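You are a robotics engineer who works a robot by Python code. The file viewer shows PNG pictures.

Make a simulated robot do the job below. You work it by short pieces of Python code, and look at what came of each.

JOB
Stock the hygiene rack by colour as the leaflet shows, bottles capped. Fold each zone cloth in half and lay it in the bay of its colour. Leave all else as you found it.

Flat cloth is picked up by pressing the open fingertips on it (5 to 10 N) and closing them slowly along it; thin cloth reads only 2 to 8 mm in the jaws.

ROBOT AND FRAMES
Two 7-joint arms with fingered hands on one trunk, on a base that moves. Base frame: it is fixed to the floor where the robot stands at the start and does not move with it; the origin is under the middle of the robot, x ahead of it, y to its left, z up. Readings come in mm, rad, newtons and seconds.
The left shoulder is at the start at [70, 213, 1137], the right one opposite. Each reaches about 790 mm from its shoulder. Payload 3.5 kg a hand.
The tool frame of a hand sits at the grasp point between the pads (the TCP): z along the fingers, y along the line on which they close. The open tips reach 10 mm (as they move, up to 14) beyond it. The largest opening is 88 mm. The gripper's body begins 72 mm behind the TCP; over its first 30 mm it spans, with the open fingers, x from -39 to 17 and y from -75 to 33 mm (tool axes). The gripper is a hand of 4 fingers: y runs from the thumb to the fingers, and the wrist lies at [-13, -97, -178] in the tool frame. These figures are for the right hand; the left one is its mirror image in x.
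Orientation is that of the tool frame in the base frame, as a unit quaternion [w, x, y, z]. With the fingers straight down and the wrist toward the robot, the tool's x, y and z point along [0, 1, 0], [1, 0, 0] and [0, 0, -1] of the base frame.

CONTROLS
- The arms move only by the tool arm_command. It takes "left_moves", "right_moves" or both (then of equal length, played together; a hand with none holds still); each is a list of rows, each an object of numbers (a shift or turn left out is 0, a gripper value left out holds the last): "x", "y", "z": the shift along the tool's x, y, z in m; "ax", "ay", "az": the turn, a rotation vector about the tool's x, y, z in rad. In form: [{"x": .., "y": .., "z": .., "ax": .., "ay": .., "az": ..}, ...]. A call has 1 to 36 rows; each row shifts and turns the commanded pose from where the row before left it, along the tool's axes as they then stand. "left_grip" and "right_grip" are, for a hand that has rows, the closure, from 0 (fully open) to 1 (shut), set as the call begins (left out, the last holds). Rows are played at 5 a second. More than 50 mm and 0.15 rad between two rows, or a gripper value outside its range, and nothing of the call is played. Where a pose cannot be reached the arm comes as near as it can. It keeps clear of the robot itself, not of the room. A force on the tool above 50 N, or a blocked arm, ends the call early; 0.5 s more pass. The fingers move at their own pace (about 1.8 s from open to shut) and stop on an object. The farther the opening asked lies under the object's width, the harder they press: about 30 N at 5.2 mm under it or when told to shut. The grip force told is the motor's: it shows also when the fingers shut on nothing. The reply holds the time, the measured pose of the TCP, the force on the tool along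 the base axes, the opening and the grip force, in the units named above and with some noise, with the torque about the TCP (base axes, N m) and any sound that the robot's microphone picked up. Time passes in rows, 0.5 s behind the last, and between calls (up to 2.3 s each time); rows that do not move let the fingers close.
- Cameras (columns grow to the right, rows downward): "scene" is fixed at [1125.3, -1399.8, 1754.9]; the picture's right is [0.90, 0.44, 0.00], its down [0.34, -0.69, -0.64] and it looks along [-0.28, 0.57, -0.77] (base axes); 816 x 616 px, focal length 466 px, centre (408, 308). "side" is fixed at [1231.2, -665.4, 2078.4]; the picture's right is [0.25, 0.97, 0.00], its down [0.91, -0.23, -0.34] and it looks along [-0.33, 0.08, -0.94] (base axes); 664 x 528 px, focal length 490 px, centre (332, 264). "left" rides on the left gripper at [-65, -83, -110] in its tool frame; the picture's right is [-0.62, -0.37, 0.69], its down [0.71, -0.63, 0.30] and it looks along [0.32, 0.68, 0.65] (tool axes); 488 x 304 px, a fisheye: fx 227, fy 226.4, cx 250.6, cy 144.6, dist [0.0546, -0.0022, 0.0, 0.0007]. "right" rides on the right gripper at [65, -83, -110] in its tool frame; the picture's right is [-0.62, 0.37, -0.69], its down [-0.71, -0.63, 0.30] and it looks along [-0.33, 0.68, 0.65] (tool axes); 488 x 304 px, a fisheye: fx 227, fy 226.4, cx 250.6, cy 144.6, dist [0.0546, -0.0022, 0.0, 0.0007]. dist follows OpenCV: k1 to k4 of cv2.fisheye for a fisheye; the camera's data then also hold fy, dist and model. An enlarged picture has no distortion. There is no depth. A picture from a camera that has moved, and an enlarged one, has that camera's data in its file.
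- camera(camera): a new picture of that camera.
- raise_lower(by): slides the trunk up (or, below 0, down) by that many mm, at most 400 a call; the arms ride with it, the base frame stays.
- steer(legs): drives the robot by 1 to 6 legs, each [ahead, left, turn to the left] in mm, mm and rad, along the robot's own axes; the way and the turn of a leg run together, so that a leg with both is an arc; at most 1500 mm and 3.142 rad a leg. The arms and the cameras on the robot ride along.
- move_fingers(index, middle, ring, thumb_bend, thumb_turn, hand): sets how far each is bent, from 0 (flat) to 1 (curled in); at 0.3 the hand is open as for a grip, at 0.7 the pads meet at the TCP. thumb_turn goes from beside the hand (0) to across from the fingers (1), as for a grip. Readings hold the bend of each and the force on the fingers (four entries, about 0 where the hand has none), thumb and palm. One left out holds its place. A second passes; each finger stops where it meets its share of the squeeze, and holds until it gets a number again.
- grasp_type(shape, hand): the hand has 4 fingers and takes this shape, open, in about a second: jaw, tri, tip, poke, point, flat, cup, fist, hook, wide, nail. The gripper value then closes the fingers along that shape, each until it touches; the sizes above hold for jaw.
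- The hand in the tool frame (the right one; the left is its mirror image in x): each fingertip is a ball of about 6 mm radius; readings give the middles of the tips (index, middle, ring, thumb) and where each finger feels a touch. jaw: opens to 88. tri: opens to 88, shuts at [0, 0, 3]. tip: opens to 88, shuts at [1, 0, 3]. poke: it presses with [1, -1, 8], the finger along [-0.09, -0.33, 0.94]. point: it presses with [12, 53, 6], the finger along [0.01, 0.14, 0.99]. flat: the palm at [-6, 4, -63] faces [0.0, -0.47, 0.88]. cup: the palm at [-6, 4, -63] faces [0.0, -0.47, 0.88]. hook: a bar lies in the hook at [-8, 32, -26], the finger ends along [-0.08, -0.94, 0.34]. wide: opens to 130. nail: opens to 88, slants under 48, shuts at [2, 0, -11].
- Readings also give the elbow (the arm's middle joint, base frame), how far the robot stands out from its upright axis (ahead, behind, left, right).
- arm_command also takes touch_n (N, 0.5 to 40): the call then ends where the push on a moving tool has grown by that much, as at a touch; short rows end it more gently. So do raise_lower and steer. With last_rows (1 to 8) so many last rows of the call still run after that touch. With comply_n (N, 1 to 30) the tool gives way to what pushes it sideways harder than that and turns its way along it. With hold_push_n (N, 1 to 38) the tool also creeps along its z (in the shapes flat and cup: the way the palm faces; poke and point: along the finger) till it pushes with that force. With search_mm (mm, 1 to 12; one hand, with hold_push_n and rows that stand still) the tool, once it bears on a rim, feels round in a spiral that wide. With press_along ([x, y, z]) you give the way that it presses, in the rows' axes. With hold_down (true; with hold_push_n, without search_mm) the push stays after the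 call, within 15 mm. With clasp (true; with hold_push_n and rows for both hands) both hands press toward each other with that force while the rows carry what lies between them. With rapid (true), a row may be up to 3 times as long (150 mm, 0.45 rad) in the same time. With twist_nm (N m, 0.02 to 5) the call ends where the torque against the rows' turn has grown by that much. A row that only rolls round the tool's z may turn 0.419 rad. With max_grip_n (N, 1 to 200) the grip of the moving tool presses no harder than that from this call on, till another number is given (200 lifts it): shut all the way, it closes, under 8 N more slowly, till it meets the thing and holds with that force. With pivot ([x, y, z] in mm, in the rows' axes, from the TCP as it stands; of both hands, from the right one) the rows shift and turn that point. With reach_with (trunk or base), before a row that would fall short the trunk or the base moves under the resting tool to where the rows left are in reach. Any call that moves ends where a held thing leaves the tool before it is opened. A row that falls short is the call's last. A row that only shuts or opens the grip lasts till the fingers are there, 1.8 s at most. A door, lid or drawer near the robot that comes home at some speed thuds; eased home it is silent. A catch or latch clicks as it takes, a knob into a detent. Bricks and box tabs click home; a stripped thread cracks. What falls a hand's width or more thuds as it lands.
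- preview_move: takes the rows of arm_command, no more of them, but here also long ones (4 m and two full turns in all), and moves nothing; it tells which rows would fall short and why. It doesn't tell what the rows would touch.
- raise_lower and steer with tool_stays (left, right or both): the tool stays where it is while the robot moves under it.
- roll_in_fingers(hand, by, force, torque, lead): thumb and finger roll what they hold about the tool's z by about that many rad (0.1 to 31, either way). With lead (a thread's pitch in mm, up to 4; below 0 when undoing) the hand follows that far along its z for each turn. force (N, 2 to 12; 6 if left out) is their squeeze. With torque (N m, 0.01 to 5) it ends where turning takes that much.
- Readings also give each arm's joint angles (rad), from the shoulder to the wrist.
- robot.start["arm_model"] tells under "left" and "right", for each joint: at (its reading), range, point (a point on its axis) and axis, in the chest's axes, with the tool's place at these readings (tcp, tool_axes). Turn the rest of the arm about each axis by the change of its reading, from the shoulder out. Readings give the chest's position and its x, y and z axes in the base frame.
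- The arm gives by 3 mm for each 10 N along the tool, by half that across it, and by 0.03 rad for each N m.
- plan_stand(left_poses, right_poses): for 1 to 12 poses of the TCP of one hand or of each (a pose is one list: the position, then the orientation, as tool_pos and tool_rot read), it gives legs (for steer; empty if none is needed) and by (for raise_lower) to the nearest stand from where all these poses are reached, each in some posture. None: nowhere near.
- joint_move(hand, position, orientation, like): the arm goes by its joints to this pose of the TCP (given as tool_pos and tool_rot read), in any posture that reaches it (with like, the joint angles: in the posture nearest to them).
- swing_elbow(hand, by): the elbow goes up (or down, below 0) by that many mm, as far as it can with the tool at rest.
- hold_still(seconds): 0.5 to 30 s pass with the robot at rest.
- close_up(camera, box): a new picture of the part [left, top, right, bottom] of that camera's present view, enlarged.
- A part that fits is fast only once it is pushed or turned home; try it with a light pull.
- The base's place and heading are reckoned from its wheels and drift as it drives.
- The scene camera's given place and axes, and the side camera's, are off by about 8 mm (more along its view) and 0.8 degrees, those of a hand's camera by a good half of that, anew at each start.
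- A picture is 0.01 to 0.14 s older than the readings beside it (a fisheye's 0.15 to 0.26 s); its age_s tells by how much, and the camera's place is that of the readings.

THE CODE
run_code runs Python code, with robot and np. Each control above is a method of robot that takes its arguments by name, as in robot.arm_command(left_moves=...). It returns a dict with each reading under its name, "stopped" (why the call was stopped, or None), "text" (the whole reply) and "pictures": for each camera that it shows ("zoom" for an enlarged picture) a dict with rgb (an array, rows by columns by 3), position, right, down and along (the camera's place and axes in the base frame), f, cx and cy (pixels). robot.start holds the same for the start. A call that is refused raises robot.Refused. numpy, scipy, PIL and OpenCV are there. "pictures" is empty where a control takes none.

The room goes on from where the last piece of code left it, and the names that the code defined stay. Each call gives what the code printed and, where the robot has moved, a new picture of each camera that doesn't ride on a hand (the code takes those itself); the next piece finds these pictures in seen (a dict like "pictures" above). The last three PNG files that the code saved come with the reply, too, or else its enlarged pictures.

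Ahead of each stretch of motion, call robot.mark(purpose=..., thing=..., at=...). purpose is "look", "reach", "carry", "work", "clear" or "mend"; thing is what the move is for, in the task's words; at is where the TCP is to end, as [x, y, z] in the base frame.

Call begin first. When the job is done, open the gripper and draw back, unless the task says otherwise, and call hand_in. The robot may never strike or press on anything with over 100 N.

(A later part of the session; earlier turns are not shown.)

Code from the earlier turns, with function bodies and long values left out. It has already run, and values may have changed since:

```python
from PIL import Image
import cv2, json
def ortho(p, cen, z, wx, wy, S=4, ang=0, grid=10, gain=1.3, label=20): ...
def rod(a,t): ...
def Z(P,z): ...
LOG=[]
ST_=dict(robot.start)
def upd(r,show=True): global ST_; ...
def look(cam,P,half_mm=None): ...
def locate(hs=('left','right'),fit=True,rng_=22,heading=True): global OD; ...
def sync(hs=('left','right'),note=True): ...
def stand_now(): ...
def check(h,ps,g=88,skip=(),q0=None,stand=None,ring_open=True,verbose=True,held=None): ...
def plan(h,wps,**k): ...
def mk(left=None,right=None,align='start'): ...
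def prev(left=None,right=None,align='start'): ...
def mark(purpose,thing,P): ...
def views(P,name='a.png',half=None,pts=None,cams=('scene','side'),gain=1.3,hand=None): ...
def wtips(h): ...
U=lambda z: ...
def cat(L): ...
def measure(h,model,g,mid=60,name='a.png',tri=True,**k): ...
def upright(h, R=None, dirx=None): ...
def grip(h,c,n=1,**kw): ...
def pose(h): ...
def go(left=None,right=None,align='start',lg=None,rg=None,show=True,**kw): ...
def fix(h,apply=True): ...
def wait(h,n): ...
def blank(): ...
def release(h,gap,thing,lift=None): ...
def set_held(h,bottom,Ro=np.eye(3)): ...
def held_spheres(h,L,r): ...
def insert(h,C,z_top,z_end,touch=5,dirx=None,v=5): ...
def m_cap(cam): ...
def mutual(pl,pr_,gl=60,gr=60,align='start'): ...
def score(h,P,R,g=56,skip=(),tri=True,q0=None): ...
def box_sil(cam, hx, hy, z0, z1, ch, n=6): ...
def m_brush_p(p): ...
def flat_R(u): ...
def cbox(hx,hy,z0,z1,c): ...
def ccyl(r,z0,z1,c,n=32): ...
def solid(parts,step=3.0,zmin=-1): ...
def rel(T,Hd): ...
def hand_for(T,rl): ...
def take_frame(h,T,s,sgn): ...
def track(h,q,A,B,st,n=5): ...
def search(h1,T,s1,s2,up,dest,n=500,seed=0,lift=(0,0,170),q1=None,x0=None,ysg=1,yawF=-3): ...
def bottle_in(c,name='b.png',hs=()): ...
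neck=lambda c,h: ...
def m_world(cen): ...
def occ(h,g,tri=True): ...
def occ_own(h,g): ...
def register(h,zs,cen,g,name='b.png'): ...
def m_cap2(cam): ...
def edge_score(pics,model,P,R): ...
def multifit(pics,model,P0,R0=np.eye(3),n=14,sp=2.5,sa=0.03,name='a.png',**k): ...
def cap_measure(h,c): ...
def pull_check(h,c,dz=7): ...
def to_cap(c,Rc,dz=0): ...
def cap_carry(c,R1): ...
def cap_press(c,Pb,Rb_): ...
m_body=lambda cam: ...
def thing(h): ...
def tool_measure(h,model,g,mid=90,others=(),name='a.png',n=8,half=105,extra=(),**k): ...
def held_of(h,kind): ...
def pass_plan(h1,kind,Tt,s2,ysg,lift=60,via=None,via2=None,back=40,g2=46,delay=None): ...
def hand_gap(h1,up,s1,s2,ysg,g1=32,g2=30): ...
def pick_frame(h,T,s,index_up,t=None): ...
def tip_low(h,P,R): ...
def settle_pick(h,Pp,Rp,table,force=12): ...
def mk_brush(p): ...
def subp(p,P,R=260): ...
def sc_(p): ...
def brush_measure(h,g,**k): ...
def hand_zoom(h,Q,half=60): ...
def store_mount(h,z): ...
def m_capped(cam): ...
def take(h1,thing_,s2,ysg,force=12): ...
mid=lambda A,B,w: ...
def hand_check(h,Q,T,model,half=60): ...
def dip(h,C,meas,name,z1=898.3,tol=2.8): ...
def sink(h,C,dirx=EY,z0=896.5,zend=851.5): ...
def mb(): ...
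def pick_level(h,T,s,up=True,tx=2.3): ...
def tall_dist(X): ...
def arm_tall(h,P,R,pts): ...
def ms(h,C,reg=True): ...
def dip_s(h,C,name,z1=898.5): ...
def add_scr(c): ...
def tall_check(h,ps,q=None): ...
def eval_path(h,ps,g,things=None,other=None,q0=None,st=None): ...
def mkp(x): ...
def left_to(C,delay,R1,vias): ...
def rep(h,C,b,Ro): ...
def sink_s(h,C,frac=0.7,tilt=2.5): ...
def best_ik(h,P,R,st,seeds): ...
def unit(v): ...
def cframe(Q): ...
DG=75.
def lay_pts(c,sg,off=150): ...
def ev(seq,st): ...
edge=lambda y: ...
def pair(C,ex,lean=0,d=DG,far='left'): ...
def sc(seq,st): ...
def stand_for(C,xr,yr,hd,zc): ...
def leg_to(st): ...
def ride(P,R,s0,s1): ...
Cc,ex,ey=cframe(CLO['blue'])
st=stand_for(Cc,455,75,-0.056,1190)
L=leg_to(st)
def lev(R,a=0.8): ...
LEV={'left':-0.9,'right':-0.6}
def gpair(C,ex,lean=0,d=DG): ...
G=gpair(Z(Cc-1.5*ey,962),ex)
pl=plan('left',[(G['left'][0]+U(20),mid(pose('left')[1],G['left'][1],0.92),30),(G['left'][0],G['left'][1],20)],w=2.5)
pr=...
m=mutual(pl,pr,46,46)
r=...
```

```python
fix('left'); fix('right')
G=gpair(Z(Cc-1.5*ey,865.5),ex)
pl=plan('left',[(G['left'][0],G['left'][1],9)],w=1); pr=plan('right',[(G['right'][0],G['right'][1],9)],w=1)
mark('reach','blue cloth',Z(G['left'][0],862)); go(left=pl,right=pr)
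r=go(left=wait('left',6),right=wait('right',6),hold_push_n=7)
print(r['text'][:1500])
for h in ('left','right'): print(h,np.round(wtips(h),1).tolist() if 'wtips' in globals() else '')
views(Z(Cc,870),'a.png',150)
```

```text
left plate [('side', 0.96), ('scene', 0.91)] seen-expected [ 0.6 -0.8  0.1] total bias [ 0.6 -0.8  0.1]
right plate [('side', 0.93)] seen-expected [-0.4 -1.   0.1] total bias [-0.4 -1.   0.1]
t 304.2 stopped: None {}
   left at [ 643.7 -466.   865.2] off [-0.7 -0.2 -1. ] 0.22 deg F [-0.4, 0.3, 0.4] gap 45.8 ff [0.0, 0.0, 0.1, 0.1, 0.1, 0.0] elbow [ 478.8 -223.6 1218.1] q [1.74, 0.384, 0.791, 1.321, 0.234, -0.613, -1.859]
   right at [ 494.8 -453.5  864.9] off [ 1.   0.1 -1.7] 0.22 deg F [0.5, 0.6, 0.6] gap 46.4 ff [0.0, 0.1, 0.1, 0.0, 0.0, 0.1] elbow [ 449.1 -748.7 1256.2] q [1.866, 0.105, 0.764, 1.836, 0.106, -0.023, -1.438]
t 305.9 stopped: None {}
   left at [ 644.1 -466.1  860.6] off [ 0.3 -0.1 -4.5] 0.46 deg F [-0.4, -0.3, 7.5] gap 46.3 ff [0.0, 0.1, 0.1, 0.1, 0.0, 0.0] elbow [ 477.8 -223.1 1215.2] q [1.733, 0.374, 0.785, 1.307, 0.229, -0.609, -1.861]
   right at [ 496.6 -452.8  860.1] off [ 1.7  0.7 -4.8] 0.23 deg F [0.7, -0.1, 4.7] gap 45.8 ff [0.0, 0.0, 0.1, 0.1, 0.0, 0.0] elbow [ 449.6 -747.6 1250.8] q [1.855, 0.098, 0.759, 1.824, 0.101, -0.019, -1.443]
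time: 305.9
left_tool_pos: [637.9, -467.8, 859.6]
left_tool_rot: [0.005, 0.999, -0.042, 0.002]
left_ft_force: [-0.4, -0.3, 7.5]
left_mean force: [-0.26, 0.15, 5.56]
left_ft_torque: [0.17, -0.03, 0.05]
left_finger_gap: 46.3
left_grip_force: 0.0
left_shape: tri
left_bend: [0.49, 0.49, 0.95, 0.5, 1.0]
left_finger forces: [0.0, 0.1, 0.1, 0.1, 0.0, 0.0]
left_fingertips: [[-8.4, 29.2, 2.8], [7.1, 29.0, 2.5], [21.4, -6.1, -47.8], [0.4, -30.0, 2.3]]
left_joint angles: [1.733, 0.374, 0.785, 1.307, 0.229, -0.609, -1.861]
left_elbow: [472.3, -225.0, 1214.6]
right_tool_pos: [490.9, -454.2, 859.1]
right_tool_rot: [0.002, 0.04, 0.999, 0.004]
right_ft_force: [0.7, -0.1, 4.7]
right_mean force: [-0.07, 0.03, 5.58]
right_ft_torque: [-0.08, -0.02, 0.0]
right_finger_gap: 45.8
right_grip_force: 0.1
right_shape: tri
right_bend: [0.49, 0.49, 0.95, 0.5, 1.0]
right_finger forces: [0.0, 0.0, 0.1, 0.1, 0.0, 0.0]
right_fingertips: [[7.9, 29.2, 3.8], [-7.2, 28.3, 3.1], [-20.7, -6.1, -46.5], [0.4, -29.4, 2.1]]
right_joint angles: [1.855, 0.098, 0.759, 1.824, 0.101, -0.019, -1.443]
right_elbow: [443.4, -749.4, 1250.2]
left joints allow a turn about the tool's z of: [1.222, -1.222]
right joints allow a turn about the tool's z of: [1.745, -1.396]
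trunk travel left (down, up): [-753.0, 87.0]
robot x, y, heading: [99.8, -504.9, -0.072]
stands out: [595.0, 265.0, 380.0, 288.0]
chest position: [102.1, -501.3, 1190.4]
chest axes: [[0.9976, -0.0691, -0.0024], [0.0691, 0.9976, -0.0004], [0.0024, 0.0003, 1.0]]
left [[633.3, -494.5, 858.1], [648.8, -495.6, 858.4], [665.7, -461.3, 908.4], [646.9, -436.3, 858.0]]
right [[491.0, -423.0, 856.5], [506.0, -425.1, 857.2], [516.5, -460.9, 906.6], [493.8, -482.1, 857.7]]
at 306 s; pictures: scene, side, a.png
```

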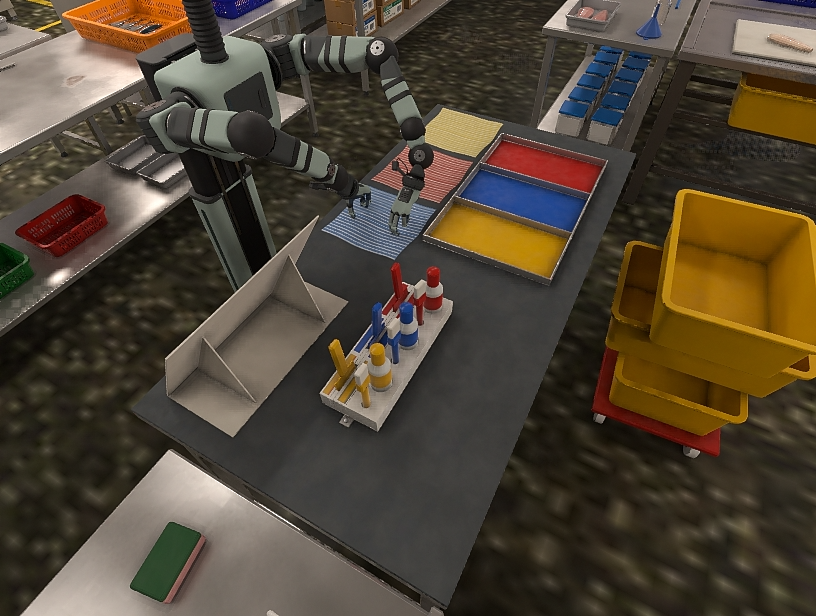

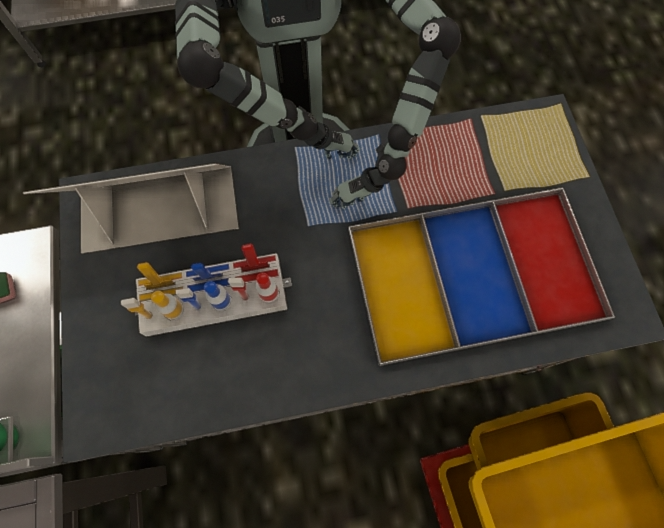

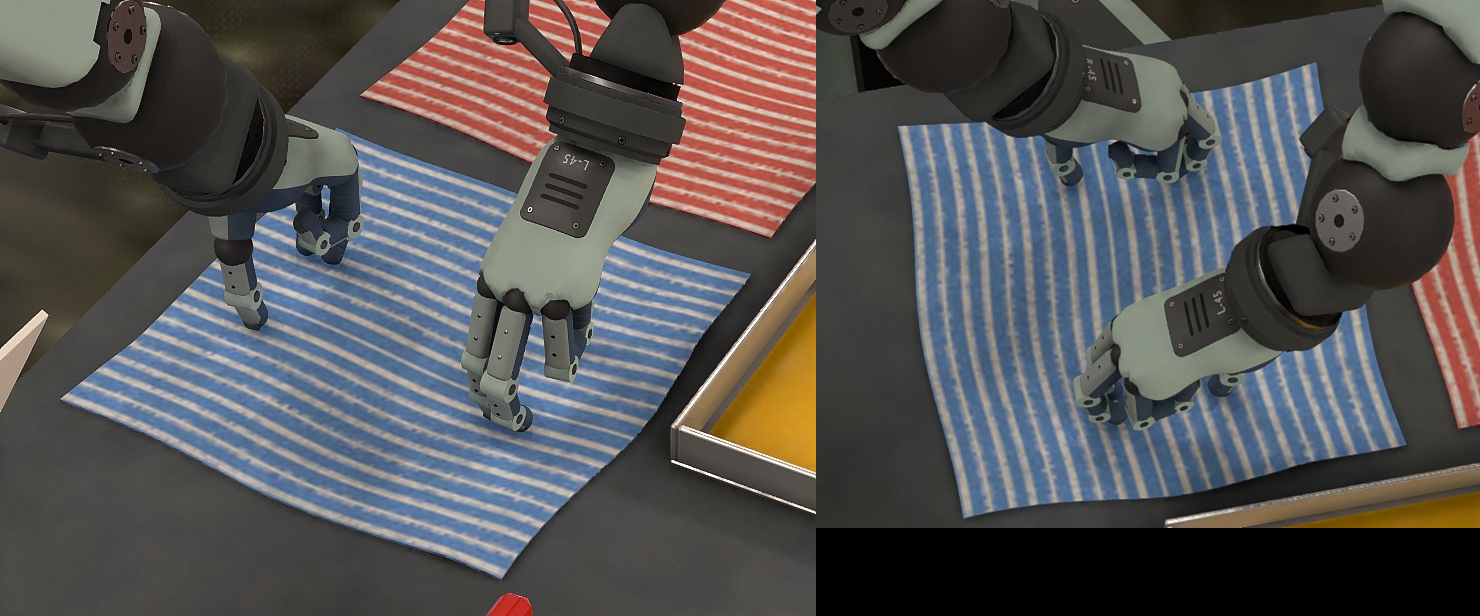

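```python
for r_ in LOG[-6:]: print(r_['time'],r_['left_ft_force'],r_['left_ft_torque'],r_['right_ft_force'],r_['right_ft_torque'])
ims=[]
for h in ('left','right'):
    z=hand_zoom(h,pose(h)[0]-U(6),48); ims.append(np.clip(z['rgb']*1.4,0,255).astype(np.uint8))
Image.fromarray(cv2.resize(np.hstack(ims),None,fx=1.6,fy=1.6,interpolation=cv2.INTER_CUBIC)).save('b.png')
ims=[np.clip(robot.camera(camera=h)['pictures'][h]['rgb']*1.2,0,255).astype(np.uint8) for h in ('left','right')]
Image.fromarray(cv2.resize(np.hstack(ims),None,fx=1.6,fy=1.6,interpolation=cv2.INTER_CUBIC)).save('a.png')
```

```text
294.4 [0.4, 0.3, -0.4] [-0.03, 0.0, 0.01] [-0.2, -0.6, 0.0] [0.02, -0.01, 0.01]
297.1 [0.3, 0.3, 0.0] [0.04, -0.01, 0.03] [-0.9, -0.7, 1.2] [0.01, 0.02, 0.01]
301.6 [-0.3, -0.1, -0.8] [0.01, 0.0, 0.02] [0.0, -0.7, 0.3] [-0.01, 0.0, 0.01]
303.1 [0.2, -1.5, 0.2] [-0.02, 0.02, 0.0] [0.1, 0.1, 0.5] [0.02, 0.02, 0.02]
304.2 [-0.4, 0.3, 0.4] [-0.02, 0.01, 0.01] [0.5, 0.6, 0.6] [0.03, 0.01, 0.0]
305.9 [-0.4, -0.3, 7.5] [0.17, -0.03, 0.05] [0.7, -0.1, 4.7] [-0.08, -0.02, 0.0]
at 306 s; pictures: b.png, a.png
```

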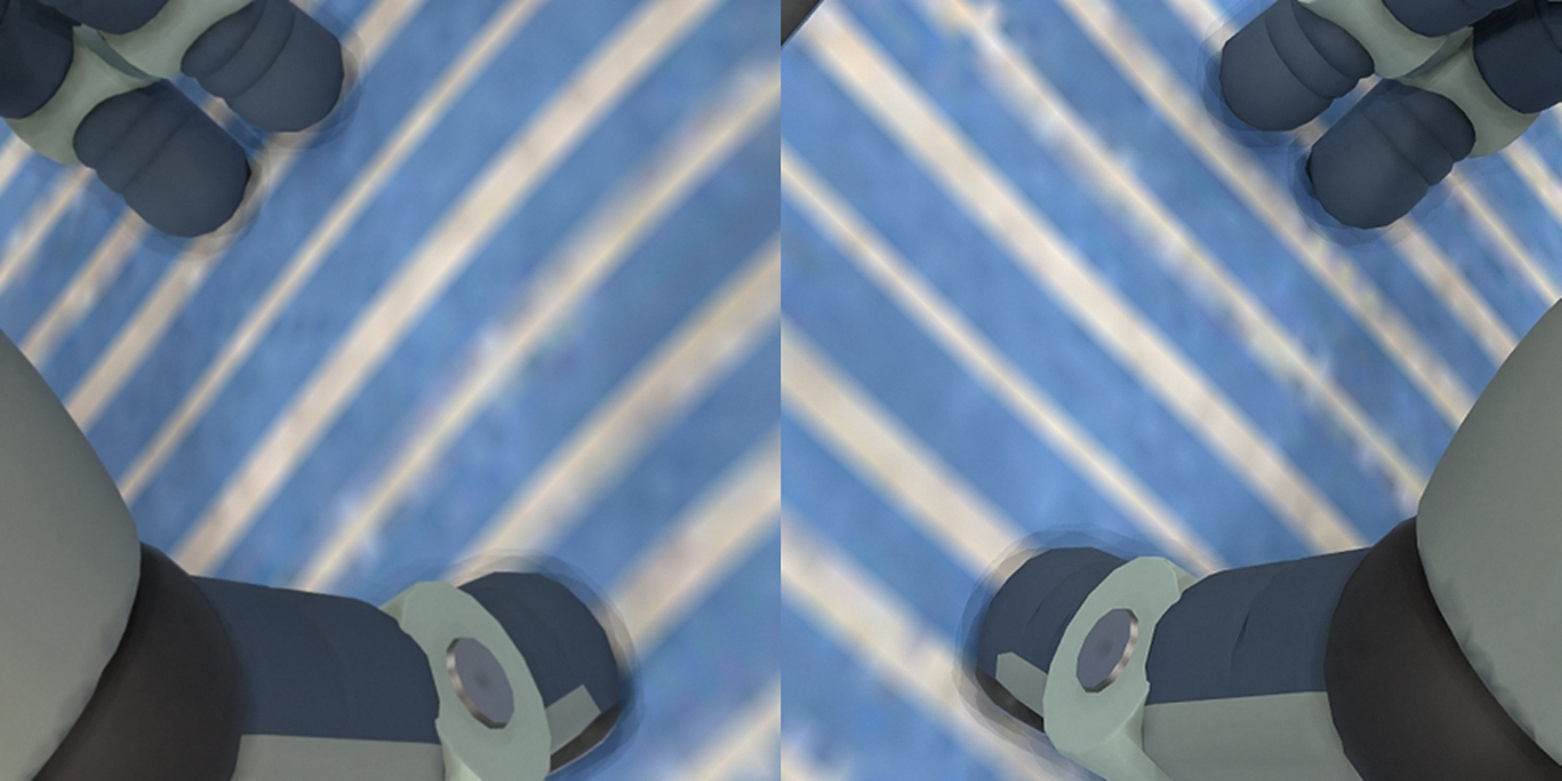

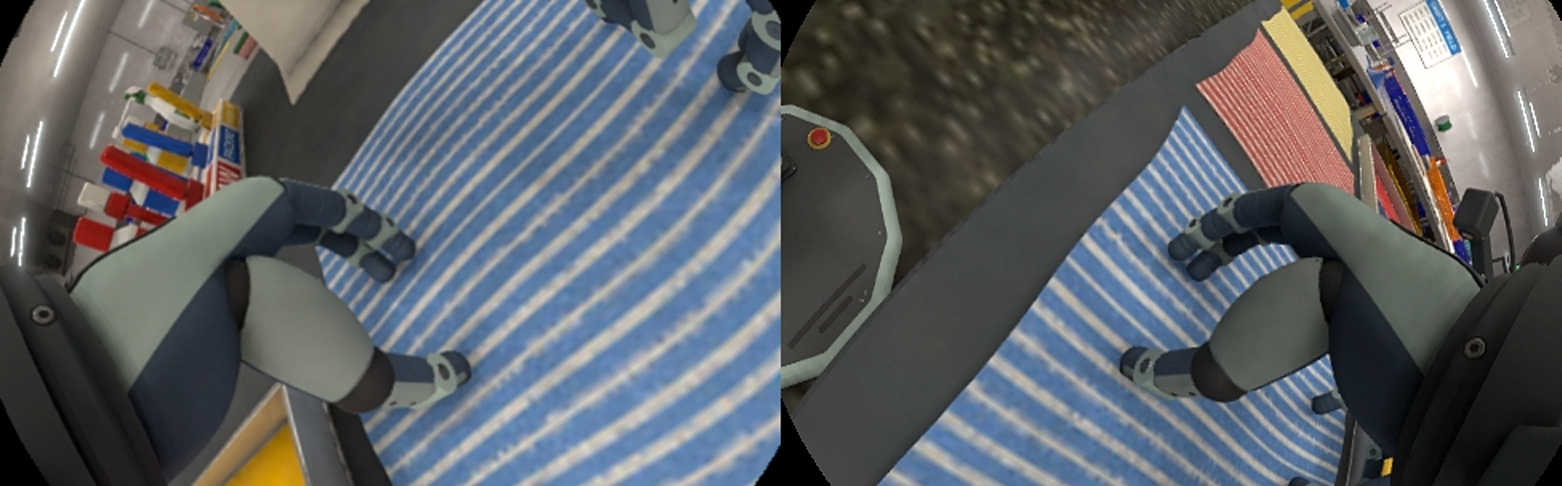

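```python
def cop(h):
    T=np.array(ST_[h+'_ft_torque']); F=ST_.get(h+'_mean force',ST_[h+'_ft_force'])[2]; y=T[0]/max(F,1)*1000
    return round(y*(-1 if h=='left' else 1),1)   # + toward the fingers
def relevel(al,ar,n=5,F=7.5):
    ps={}
    for h,a in (('left',al),('right',ar)):
        P,R=pose(h); ps[h]=[(P,lev(R,a))]*n; LEV[h]+=a
    r=go(**ps,hold_push_n=F)
    for h in ps: print(h,ST_[h+'_mean force'],ST_[h+'_ft_torque'],'cop',cop(h))
mark('reach','blue cloth',pose('left')[0]); relevel(0.8,0.45)
```

```text
t 307.4 stopped: None {}
   left at [ 644.  -467.5  861.8] off [-0.1 -1.4  1.1] 0.53 deg F [-1.8, 0.9, 7.9] gap 36.1 ff [0.0, 0.1, 0.0, 0.0, 0.1, 0.1] elbow [ 474.8 -224.9 1212.6] q [1.733, 0.367, 0.784, 1.304, 0.232, -0.611, -1.859]
   right at [ 495.9 -452.1  861.5] off [-0.7  0.7  1.4] 0.50 deg F [0.7, -1.8, 7.2] gap 45.7 ff [0.1, 0.1, 0.0, 0.0, 0.0, 0.0] elbow [ 447.  -744.7 1255. ] q [1.855, 0.096, 0.761, 1.819, 0.103, -0.028, -1.438]
left [-0.92, -0.89, 6.49] [-0.07, 0.04, -0.04] cop 10.8
right [-0.2, -0.39, 7.61] [-0.04, -0.05, -0.01] cop -5.3
at 308 s; pictures: scene, side
```

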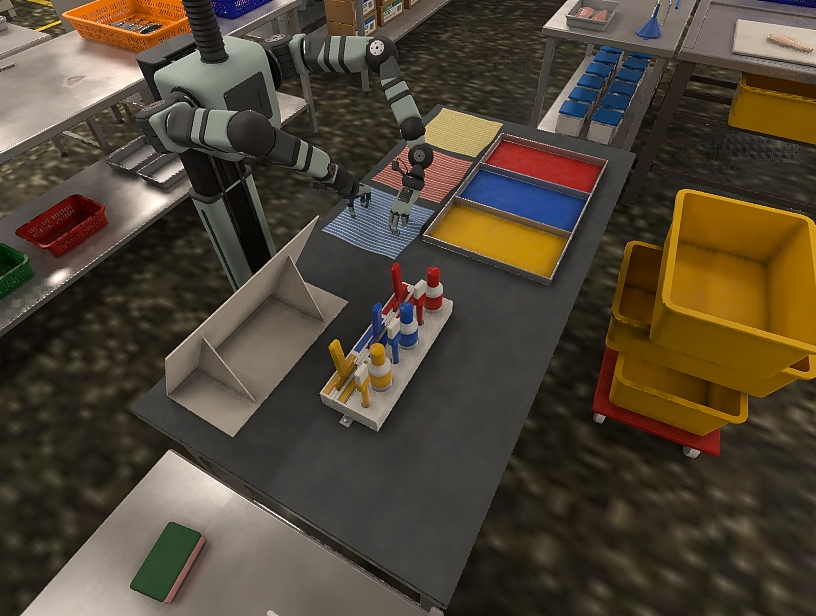

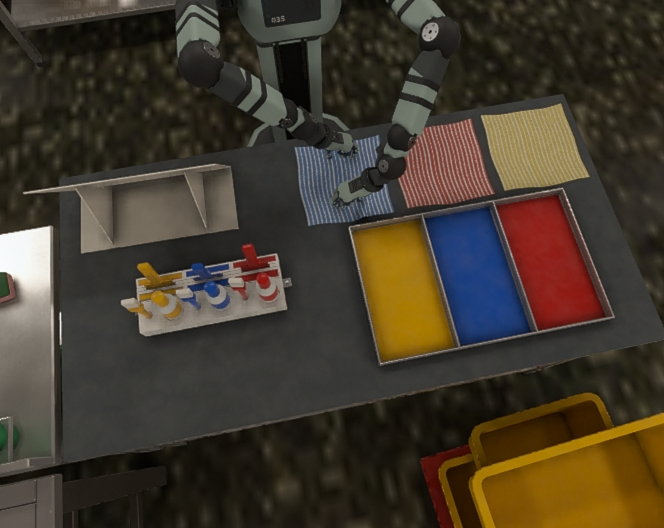

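```python
def handviews(name='b.png',half=60,dz=6):
    ims=[]
    for h in ('left','right'):
        z=hand_zoom(h,pose(h)[0]-U(dz),half); ims.append(np.clip(z['rgb']*1.4,0,255).astype(np.uint8))
    hh=max(i.shape[0] for i in ims); ims=[cv2.copyMakeBorder(i,0,hh-i.shape[0],0,0,cv2.BORDER_CONSTANT) for i in ims]
    Image.fromarray(cv2.resize(np.hstack(ims),None,fx=1.5,fy=1.5,interpolation=cv2.INTER_CUBIC)).save(name)
for h in ('left','right'): print(ST_[h+'_fingertips'],ST_[h+'_bend'],np.round(wtips(h),1).tolist())
handviews(); views(Z(Cc,870),'a.png',150)
```

```text
[[-6.7, 26.2, 4.8], [7.2, 26.4, 3.5], [21.4, -6.1, -47.8], [0.1, -23.2, 2.2]] [0.52, 0.52, 0.95, 0.55, 1.0] [[635.1, -493.1, 857.1], [648.9, -494.4, 858.4], [665.7, -463.0, 909.6], [646.0, -444.4, 859.5]]
[[6.3, 29.6, 3.1], [-7.2, 28.3, 3.1], [-20.7, -6.1, -46.5], [0.4, -29.4, 2.1]] [0.5, 0.49, 0.95, 0.5, 1.0] [[491.9, -422.1, 858.7], [505.3, -424.5, 858.6], [516.0, -460.2, 908.0], [493.1, -481.4, 859.2]]
at 308 s; pictures: b.png, a.png
```

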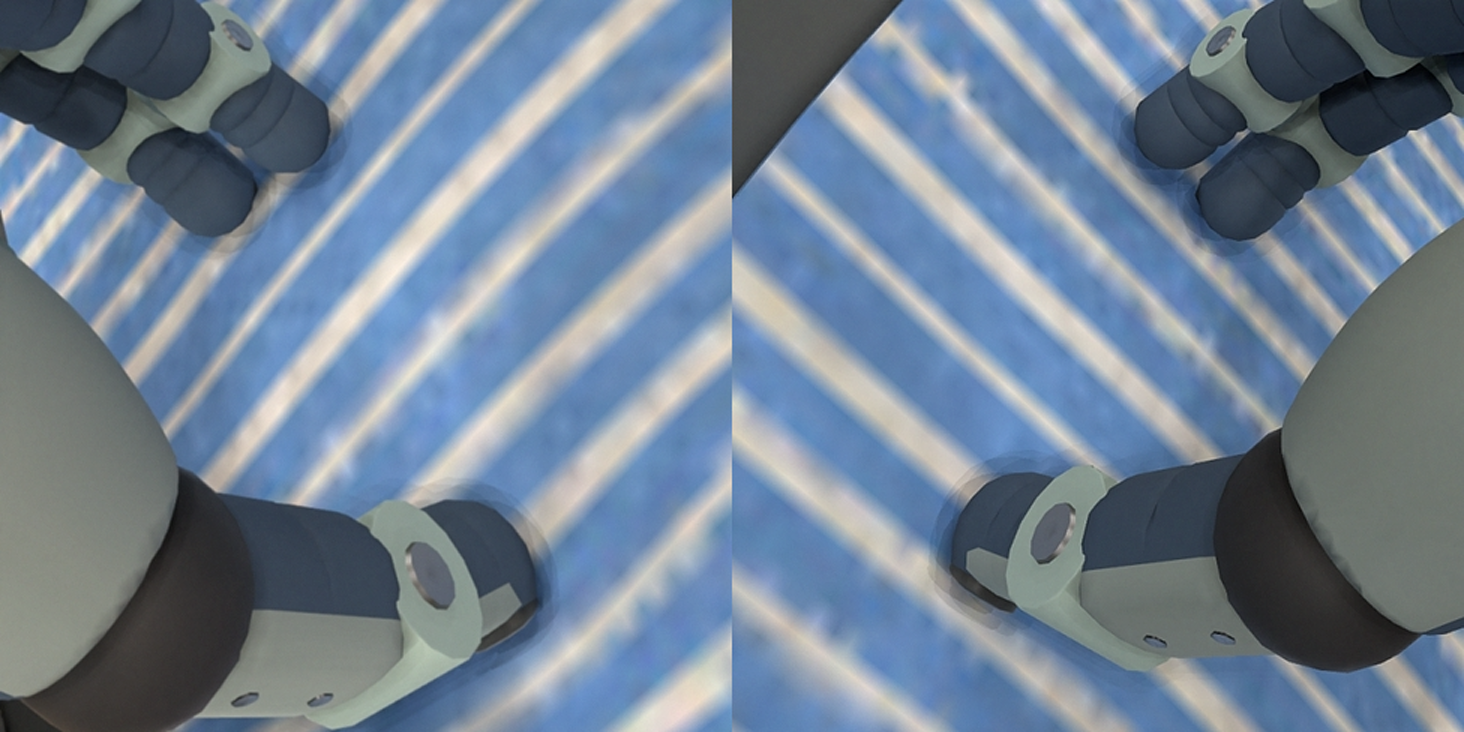

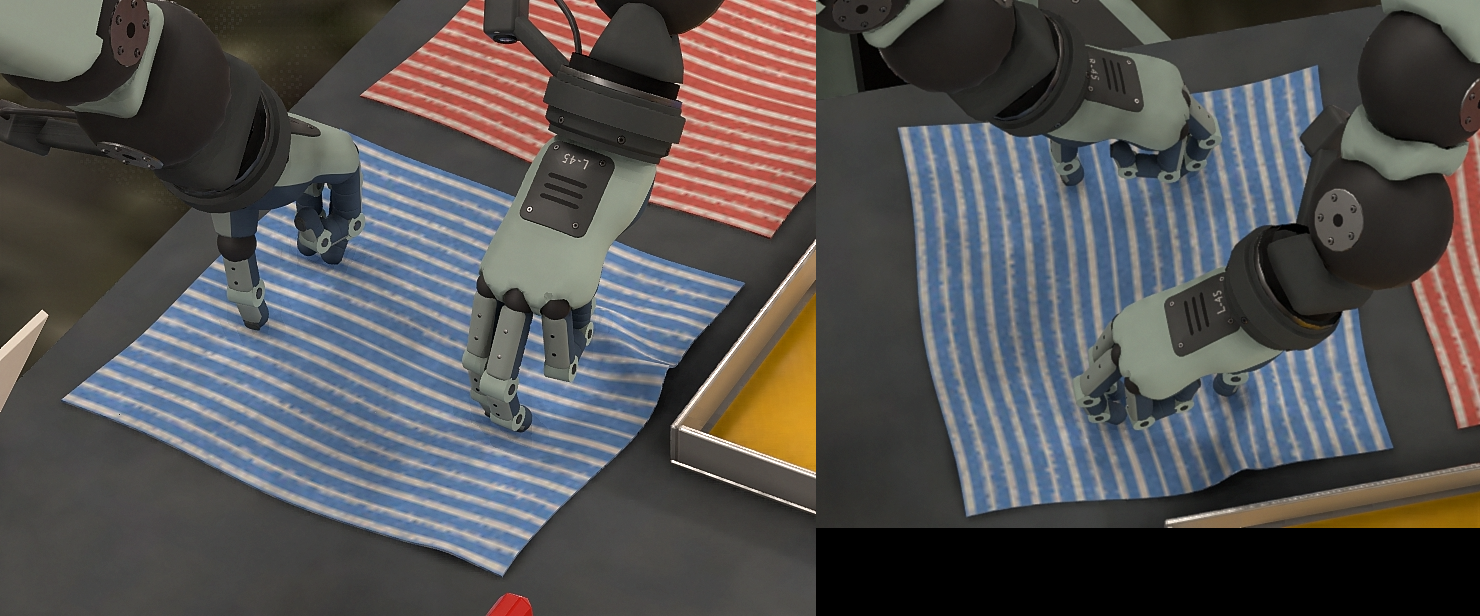

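```python
mark('work','blue cloth',pose('left')[0])
r=go(left=wait('left',8),right=wait('right',8),lg=1,rg=1,hold_push_n=7)
for h in ('left','right'): print(ST_[h+'_fingertips'],ST_[h+'_bend'],ST_[h+'_grip_force'],ST_[h+'_ft_torque'],r.get(h+'_touch'))
handviews(half=75,dz=-5); views(Z(Cc,870),'a.png',150)
```

```text
t 312.4 stopped: stopped in row 1 (right hand): the held thing left the tool; the commanded pose is now the measured one {'stopped in row 1 (right hand)': 'the held thing left the tool; the commanded pose is now the measured one'}
   left at [ 643.  -467.4  862.1] off [-0.9  0.1  0.3] 0.36 deg F [-0.4, 1.2, 1.1] gap 45.9 ff [0.1, 0.1, 0.0, 0.1, 0.0, 0.1] elbow [ 476.5 -226.2 1216.1] q [1.74, 0.367, 0.78, 1.312, 0.236, -0.606, -1.854]
   right at [ 496.  -452.   861.6] off [0.1 0.2 0.1] 0.19 deg F [1.0, -0.7, 7.1] gap 0.1 ff [0.0, 0.0, 0.1, 0.1, 0.0, 0.1] elbow [ 449.1 -746.1 1256.1] q [1.859, 0.094, 0.761, 1.82, 0.105, -0.026, -1.435]
[[-6.8, 29.4, 3.2], [7.1, 28.9, 3.9], [20.7, -6.1, -46.4], [0.7, -30.0, 3.1]] [0.49, 0.49, 0.95, 0.49, 1.0] 0.1 [-0.04, -0.02, 0.01] None
[[6.7, 3.0, 2.9], [-7.1, -0.7, 2.7], [-20.7, -6.6, -46.1], [1.0, -5.4, 1.4]] [0.71, 0.72, 0.95, 0.71, 1.0] 0.1 [-0.03, -0.02, -0.04] None
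at 314 s; pictures: scene, side, b.png, a.png
```

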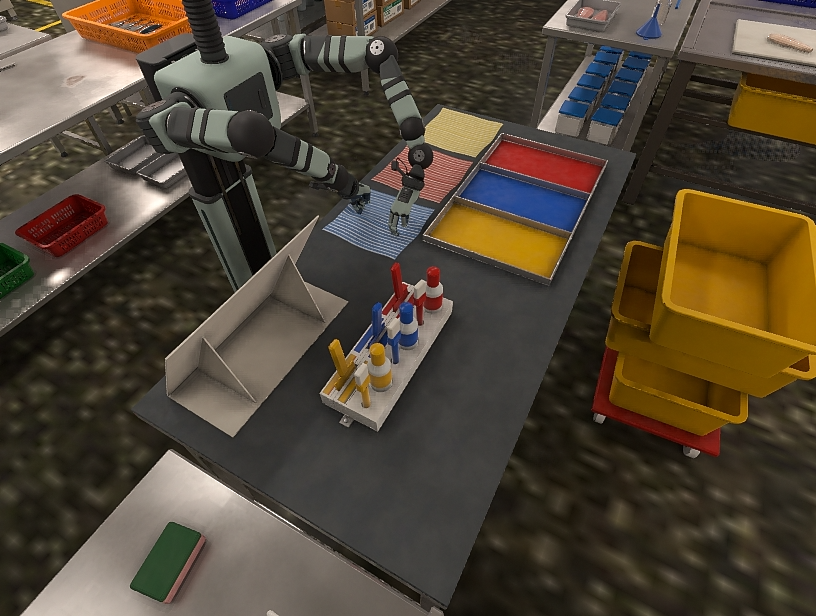

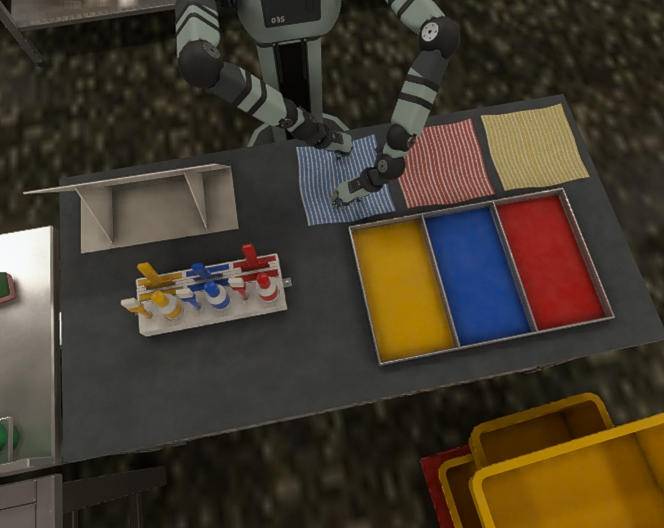

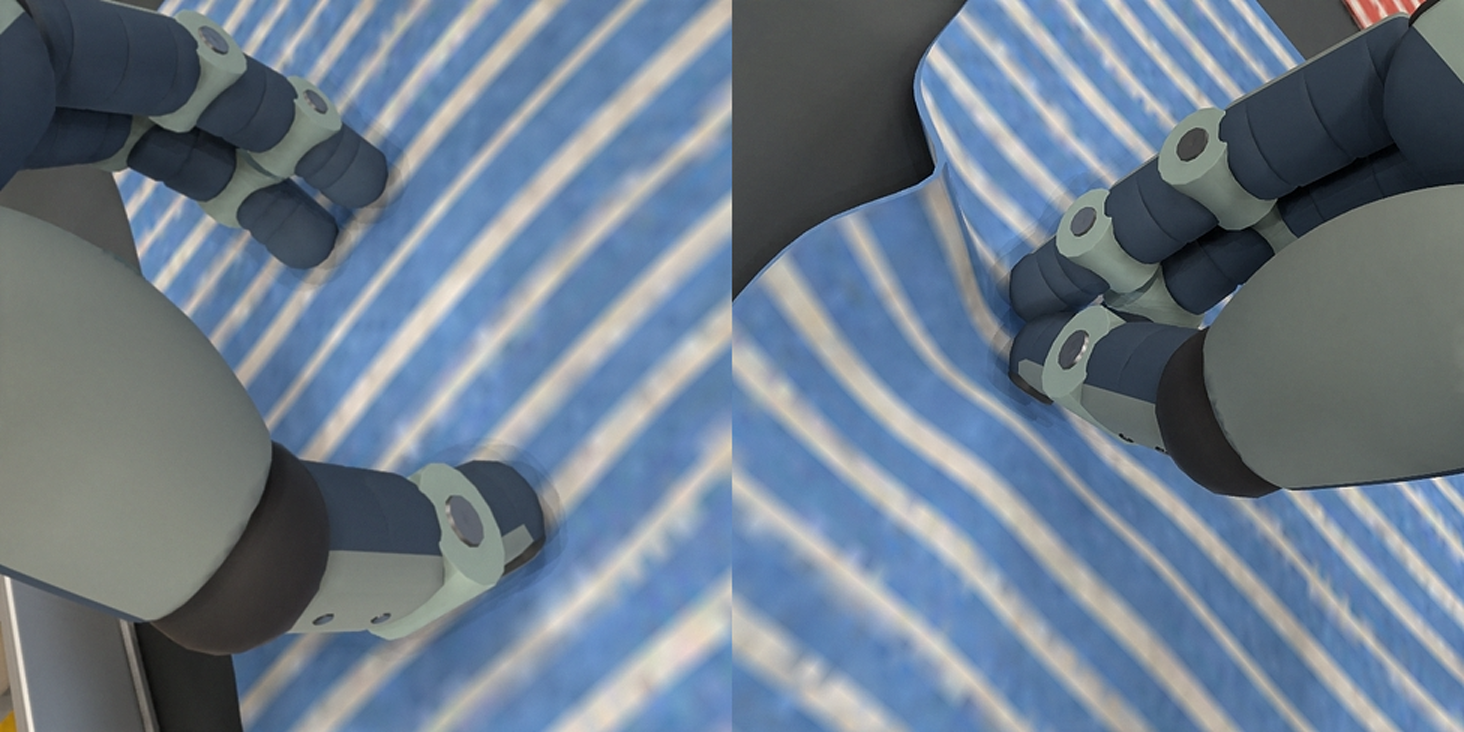

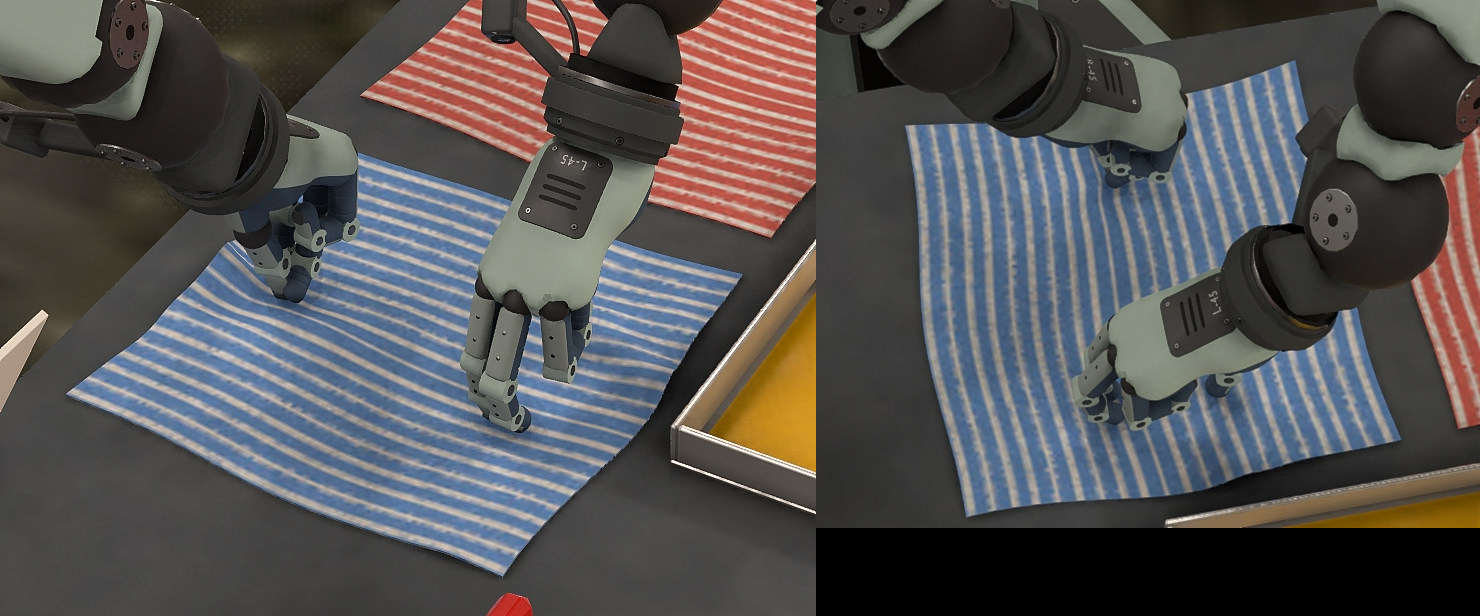

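```python
print(r['text'])
print(mk(wait('left',2),wait('right',2)))
z=look('side',np.array([569,-458,852.]),170); z2=look('scene',np.array([569,-458,852.]),170)
Image.fromarray(np.hstack([ortho(z,(569,-458),852,310,310,S=2.6),ortho(z2,(569,-458),852,310,310,S=2.6)])).save('b.png')
ims=[np.clip(robot.camera(camera=h)['pictures'][h]['rgb']*1.2,0,255).astype(np.uint8) for h in ('left','right')]
Image.fromarray(cv2.resize(np.hstack(ims),None,fx=1.6,fy=1.6,interpolation=cv2.INTER_CUBIC)).save('a.png')
views(np.array([480,-452,860.]),'v.png',50)
```

```text
time: 312.4
left_tool_pos: [637.6, -468.8, 860.9]
left_tool_rot: [-0.001, 0.999, -0.042, 0.0]
left_ft_force: [-0.4, 1.2, 1.1]
left_ft_torque: [-0.04, -0.02, 0.01]
left_finger_gap: 45.9
left_grip_force: 0.1
left_shape: tri
left_bend: [0.49, 0.49, 0.95, 0.49, 1.0]
left_finger forces: [0.1, 0.1, 0.0, 0.1, 0.0, 0.1]
left_fingertips: [[-6.8, 29.4, 3.2], [7.1, 28.9, 3.9], [20.7, -6.1, -46.4], [0.7, -30.0, 3.1]]
left_joint angles: [1.74, 0.367, 0.78, 1.312, 0.236, -0.606, -1.854]
left_elbow: [470.9, -228.1, 1215.5]
right_tool_pos: [490.4, -452.8, 860.5]
right_tool_rot: [0.001, 0.041, 0.999, 0.002]
right_ft_force: [1.0, -0.7, 7.1]
right_ft_torque: [-0.03, -0.02, -0.04]
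right_finger_gap: 0.1
right_grip_force: 0.1
right_shape: tri
right_bend: [0.71, 0.72, 0.95, 0.71, 1.0]
right_finger forces: [0.0, 0.0, 0.1, 0.1, 0.0, 0.1]
right_fingertips: [[6.7, 3.0, 2.9], [-7.1, -0.7, 2.7], [-20.7, -6.6, -46.1], [1.0, -5.4, 1.4]]
right_joint angles: [1.859, 0.094, 0.761, 1.82, 0.105, -0.026, -1.435]
right_elbow: [442.9, -747.9, 1255.5]
left joints allow a turn about the tool's z of: [1.222, -1.222]
right joints allow a turn about the tool's z of: [1.745, -1.396]
trunk travel left (down, up): [-753.0, 87.0]
robot x, y, heading: [99.8, -504.9, -0.072]
stands out: [595.0, 265.0, 378.0, 287.0]
chest position: [102.6, -502.9, 1189.5]
chest axes: [[0.9976, -0.0691, -0.0032], [0.0691, 0.9976, -0.0004], [0.0032, 0.0002, 1.0]]
stopped in row 1 (right hand): the held thing left the tool; the commanded pose is now the measured one
{'left_moves': [{'x': 0.0, 'y': 0.0, 'z': 0.0, 'ax': 0.0, 'ay': 0.0, 'az': 0.0}, {'x': 0.0, 'y': 0.0, 'z': 0.0, 'ax': 0.0, 'ay': 0.0, 'az': 0.0}], 'right_moves': [{'x': 0.0, 'y': 0.0, 'z': 0.0, 'ax': 0.0, 'ay': 0.0, 'az': 0.0}, {'x': 0.0, 'y': 0.0, 'z': 0.0, 'ax': 0.0, 'ay': 0.0, 'az': 0.0}]}
at 318 s; pictures: b.png, a.png, v.png
```

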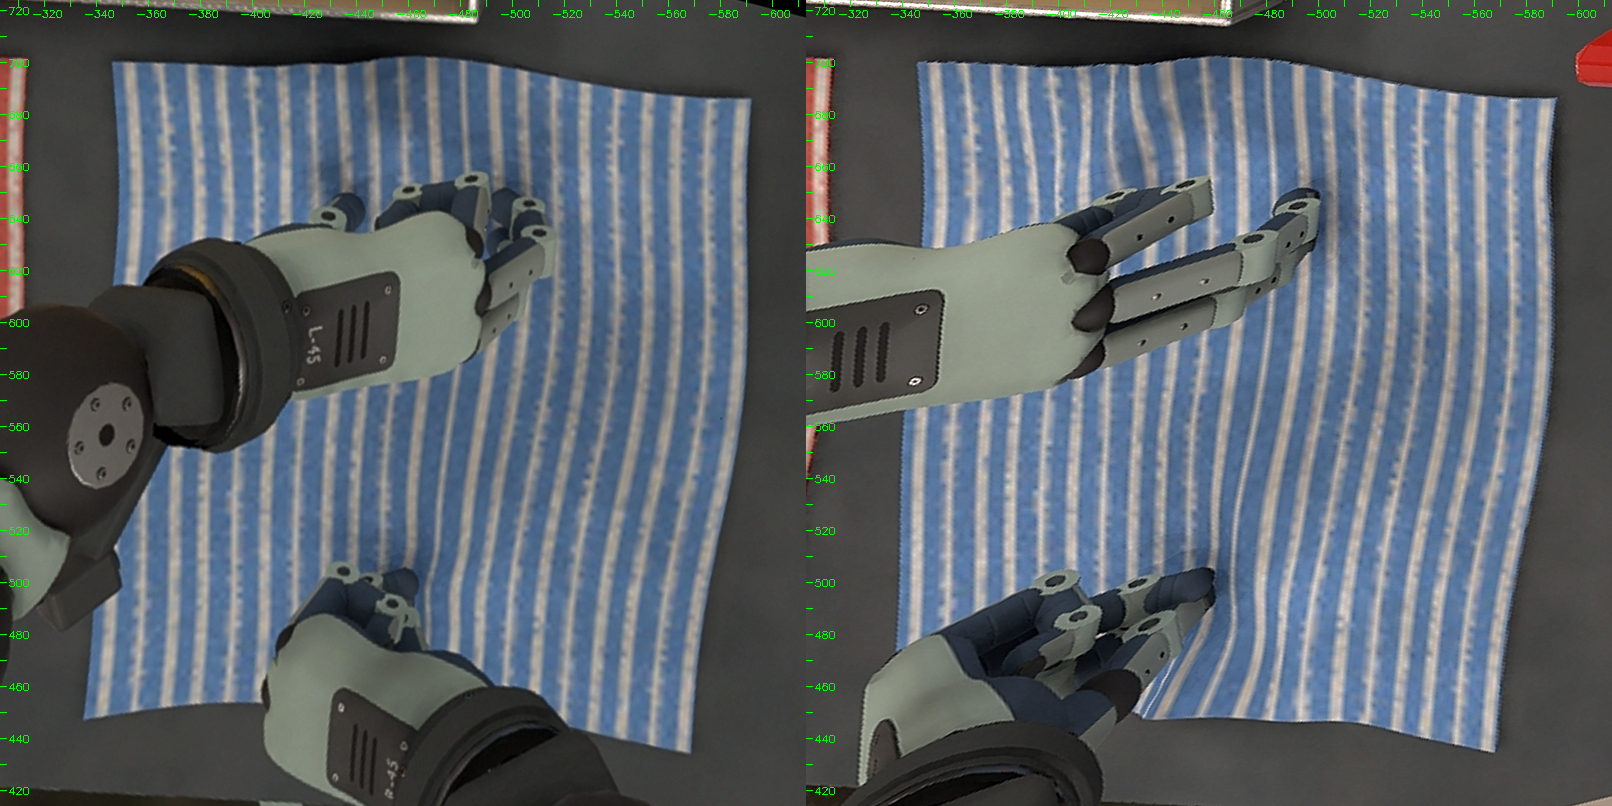

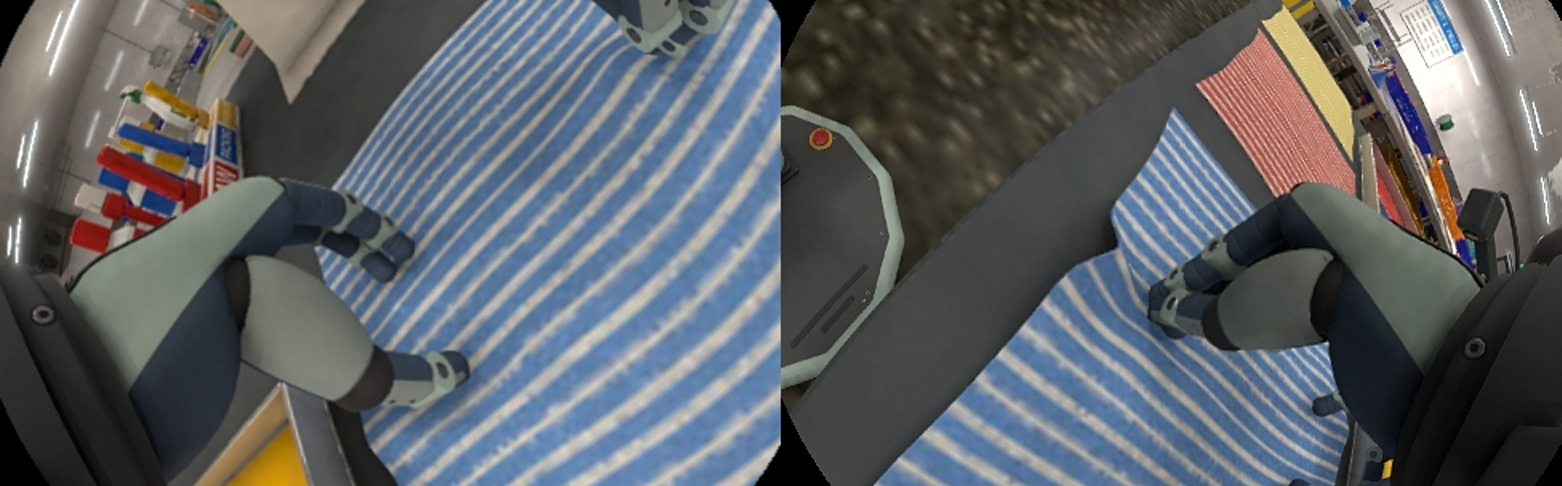

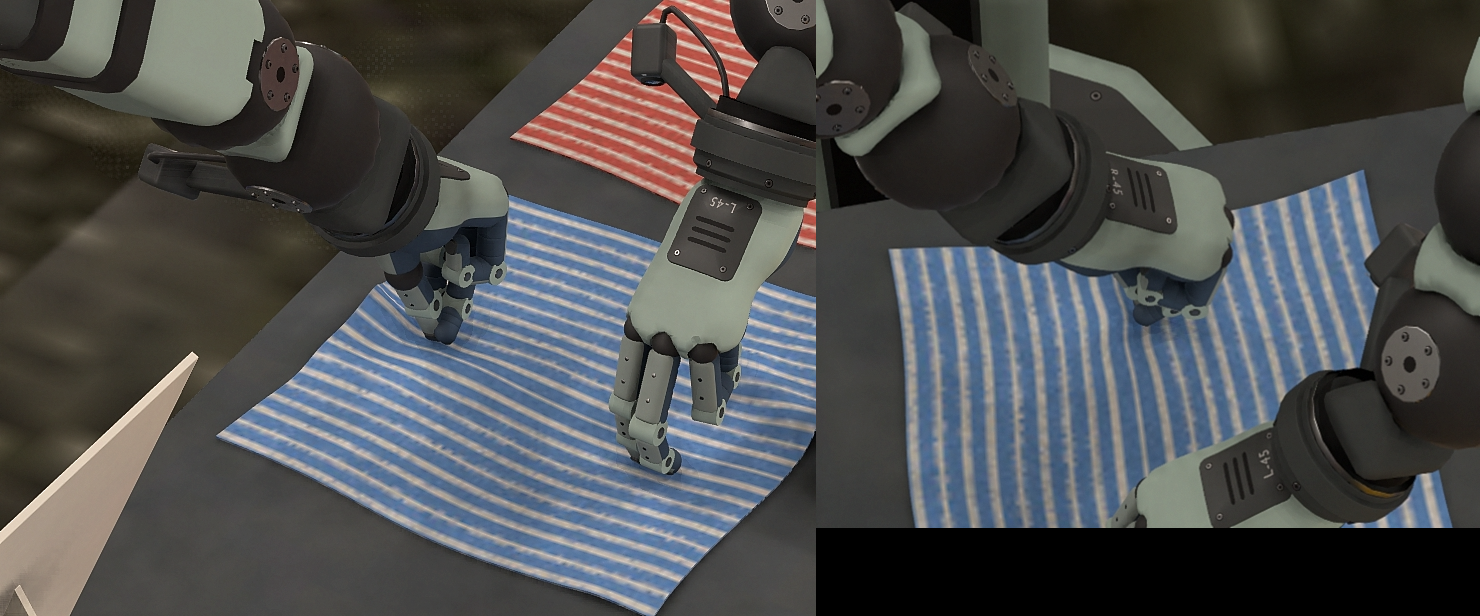

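```python
def peek():
    r=robot.preview_move(left_moves=[{'x':0.0}]); 
    for h in ('left','right'): print(r['time'],h,{k[len(h)+1:]:r[k] for k in r if k.startswith(h+'_') and k[len(h)+1:] in('tool_pos','ft_force','ft_torque','finger_gap','grip_force','bend','finger forces','fingertips')})
    return r
r2=peek(); r2=peek()
for r_ in LOG:
    if r_.get('stopped') and 'left the tool' in r_['stopped']: print(r_['time'],r_['stopped'],r_['left_finger_gap'],r_['right_finger_gap'])
print([ (a['time'],b['time'],a['right_finger_gap'],b['right_finger_gap'],b['right_grip_force'],b['right_finger forces']) for a,b in zip(LOG,LOG[1:]) if b['right_finger_gap']<2 and a['right_finger_gap']>2])
```

```text
Traceback (most recent call last):
  File "code188", line 5, in <module>
    r2=peek(); r2=peek()
  File "code188", line 3, in peek
    for h in ('left','right'): print(r['time'],h,{k[len(h)+1:]:r[k] for k in r if k.startswith(h+'_') and k[len(h)+1:] in('tool_pos','ft_force','ft_torque','finger_gap','grip_force','bend','finger forces','fingertips')})
                                     ~^^^^^^^^
KeyError: 'time'
at 320 s; pictures: scene, side
```

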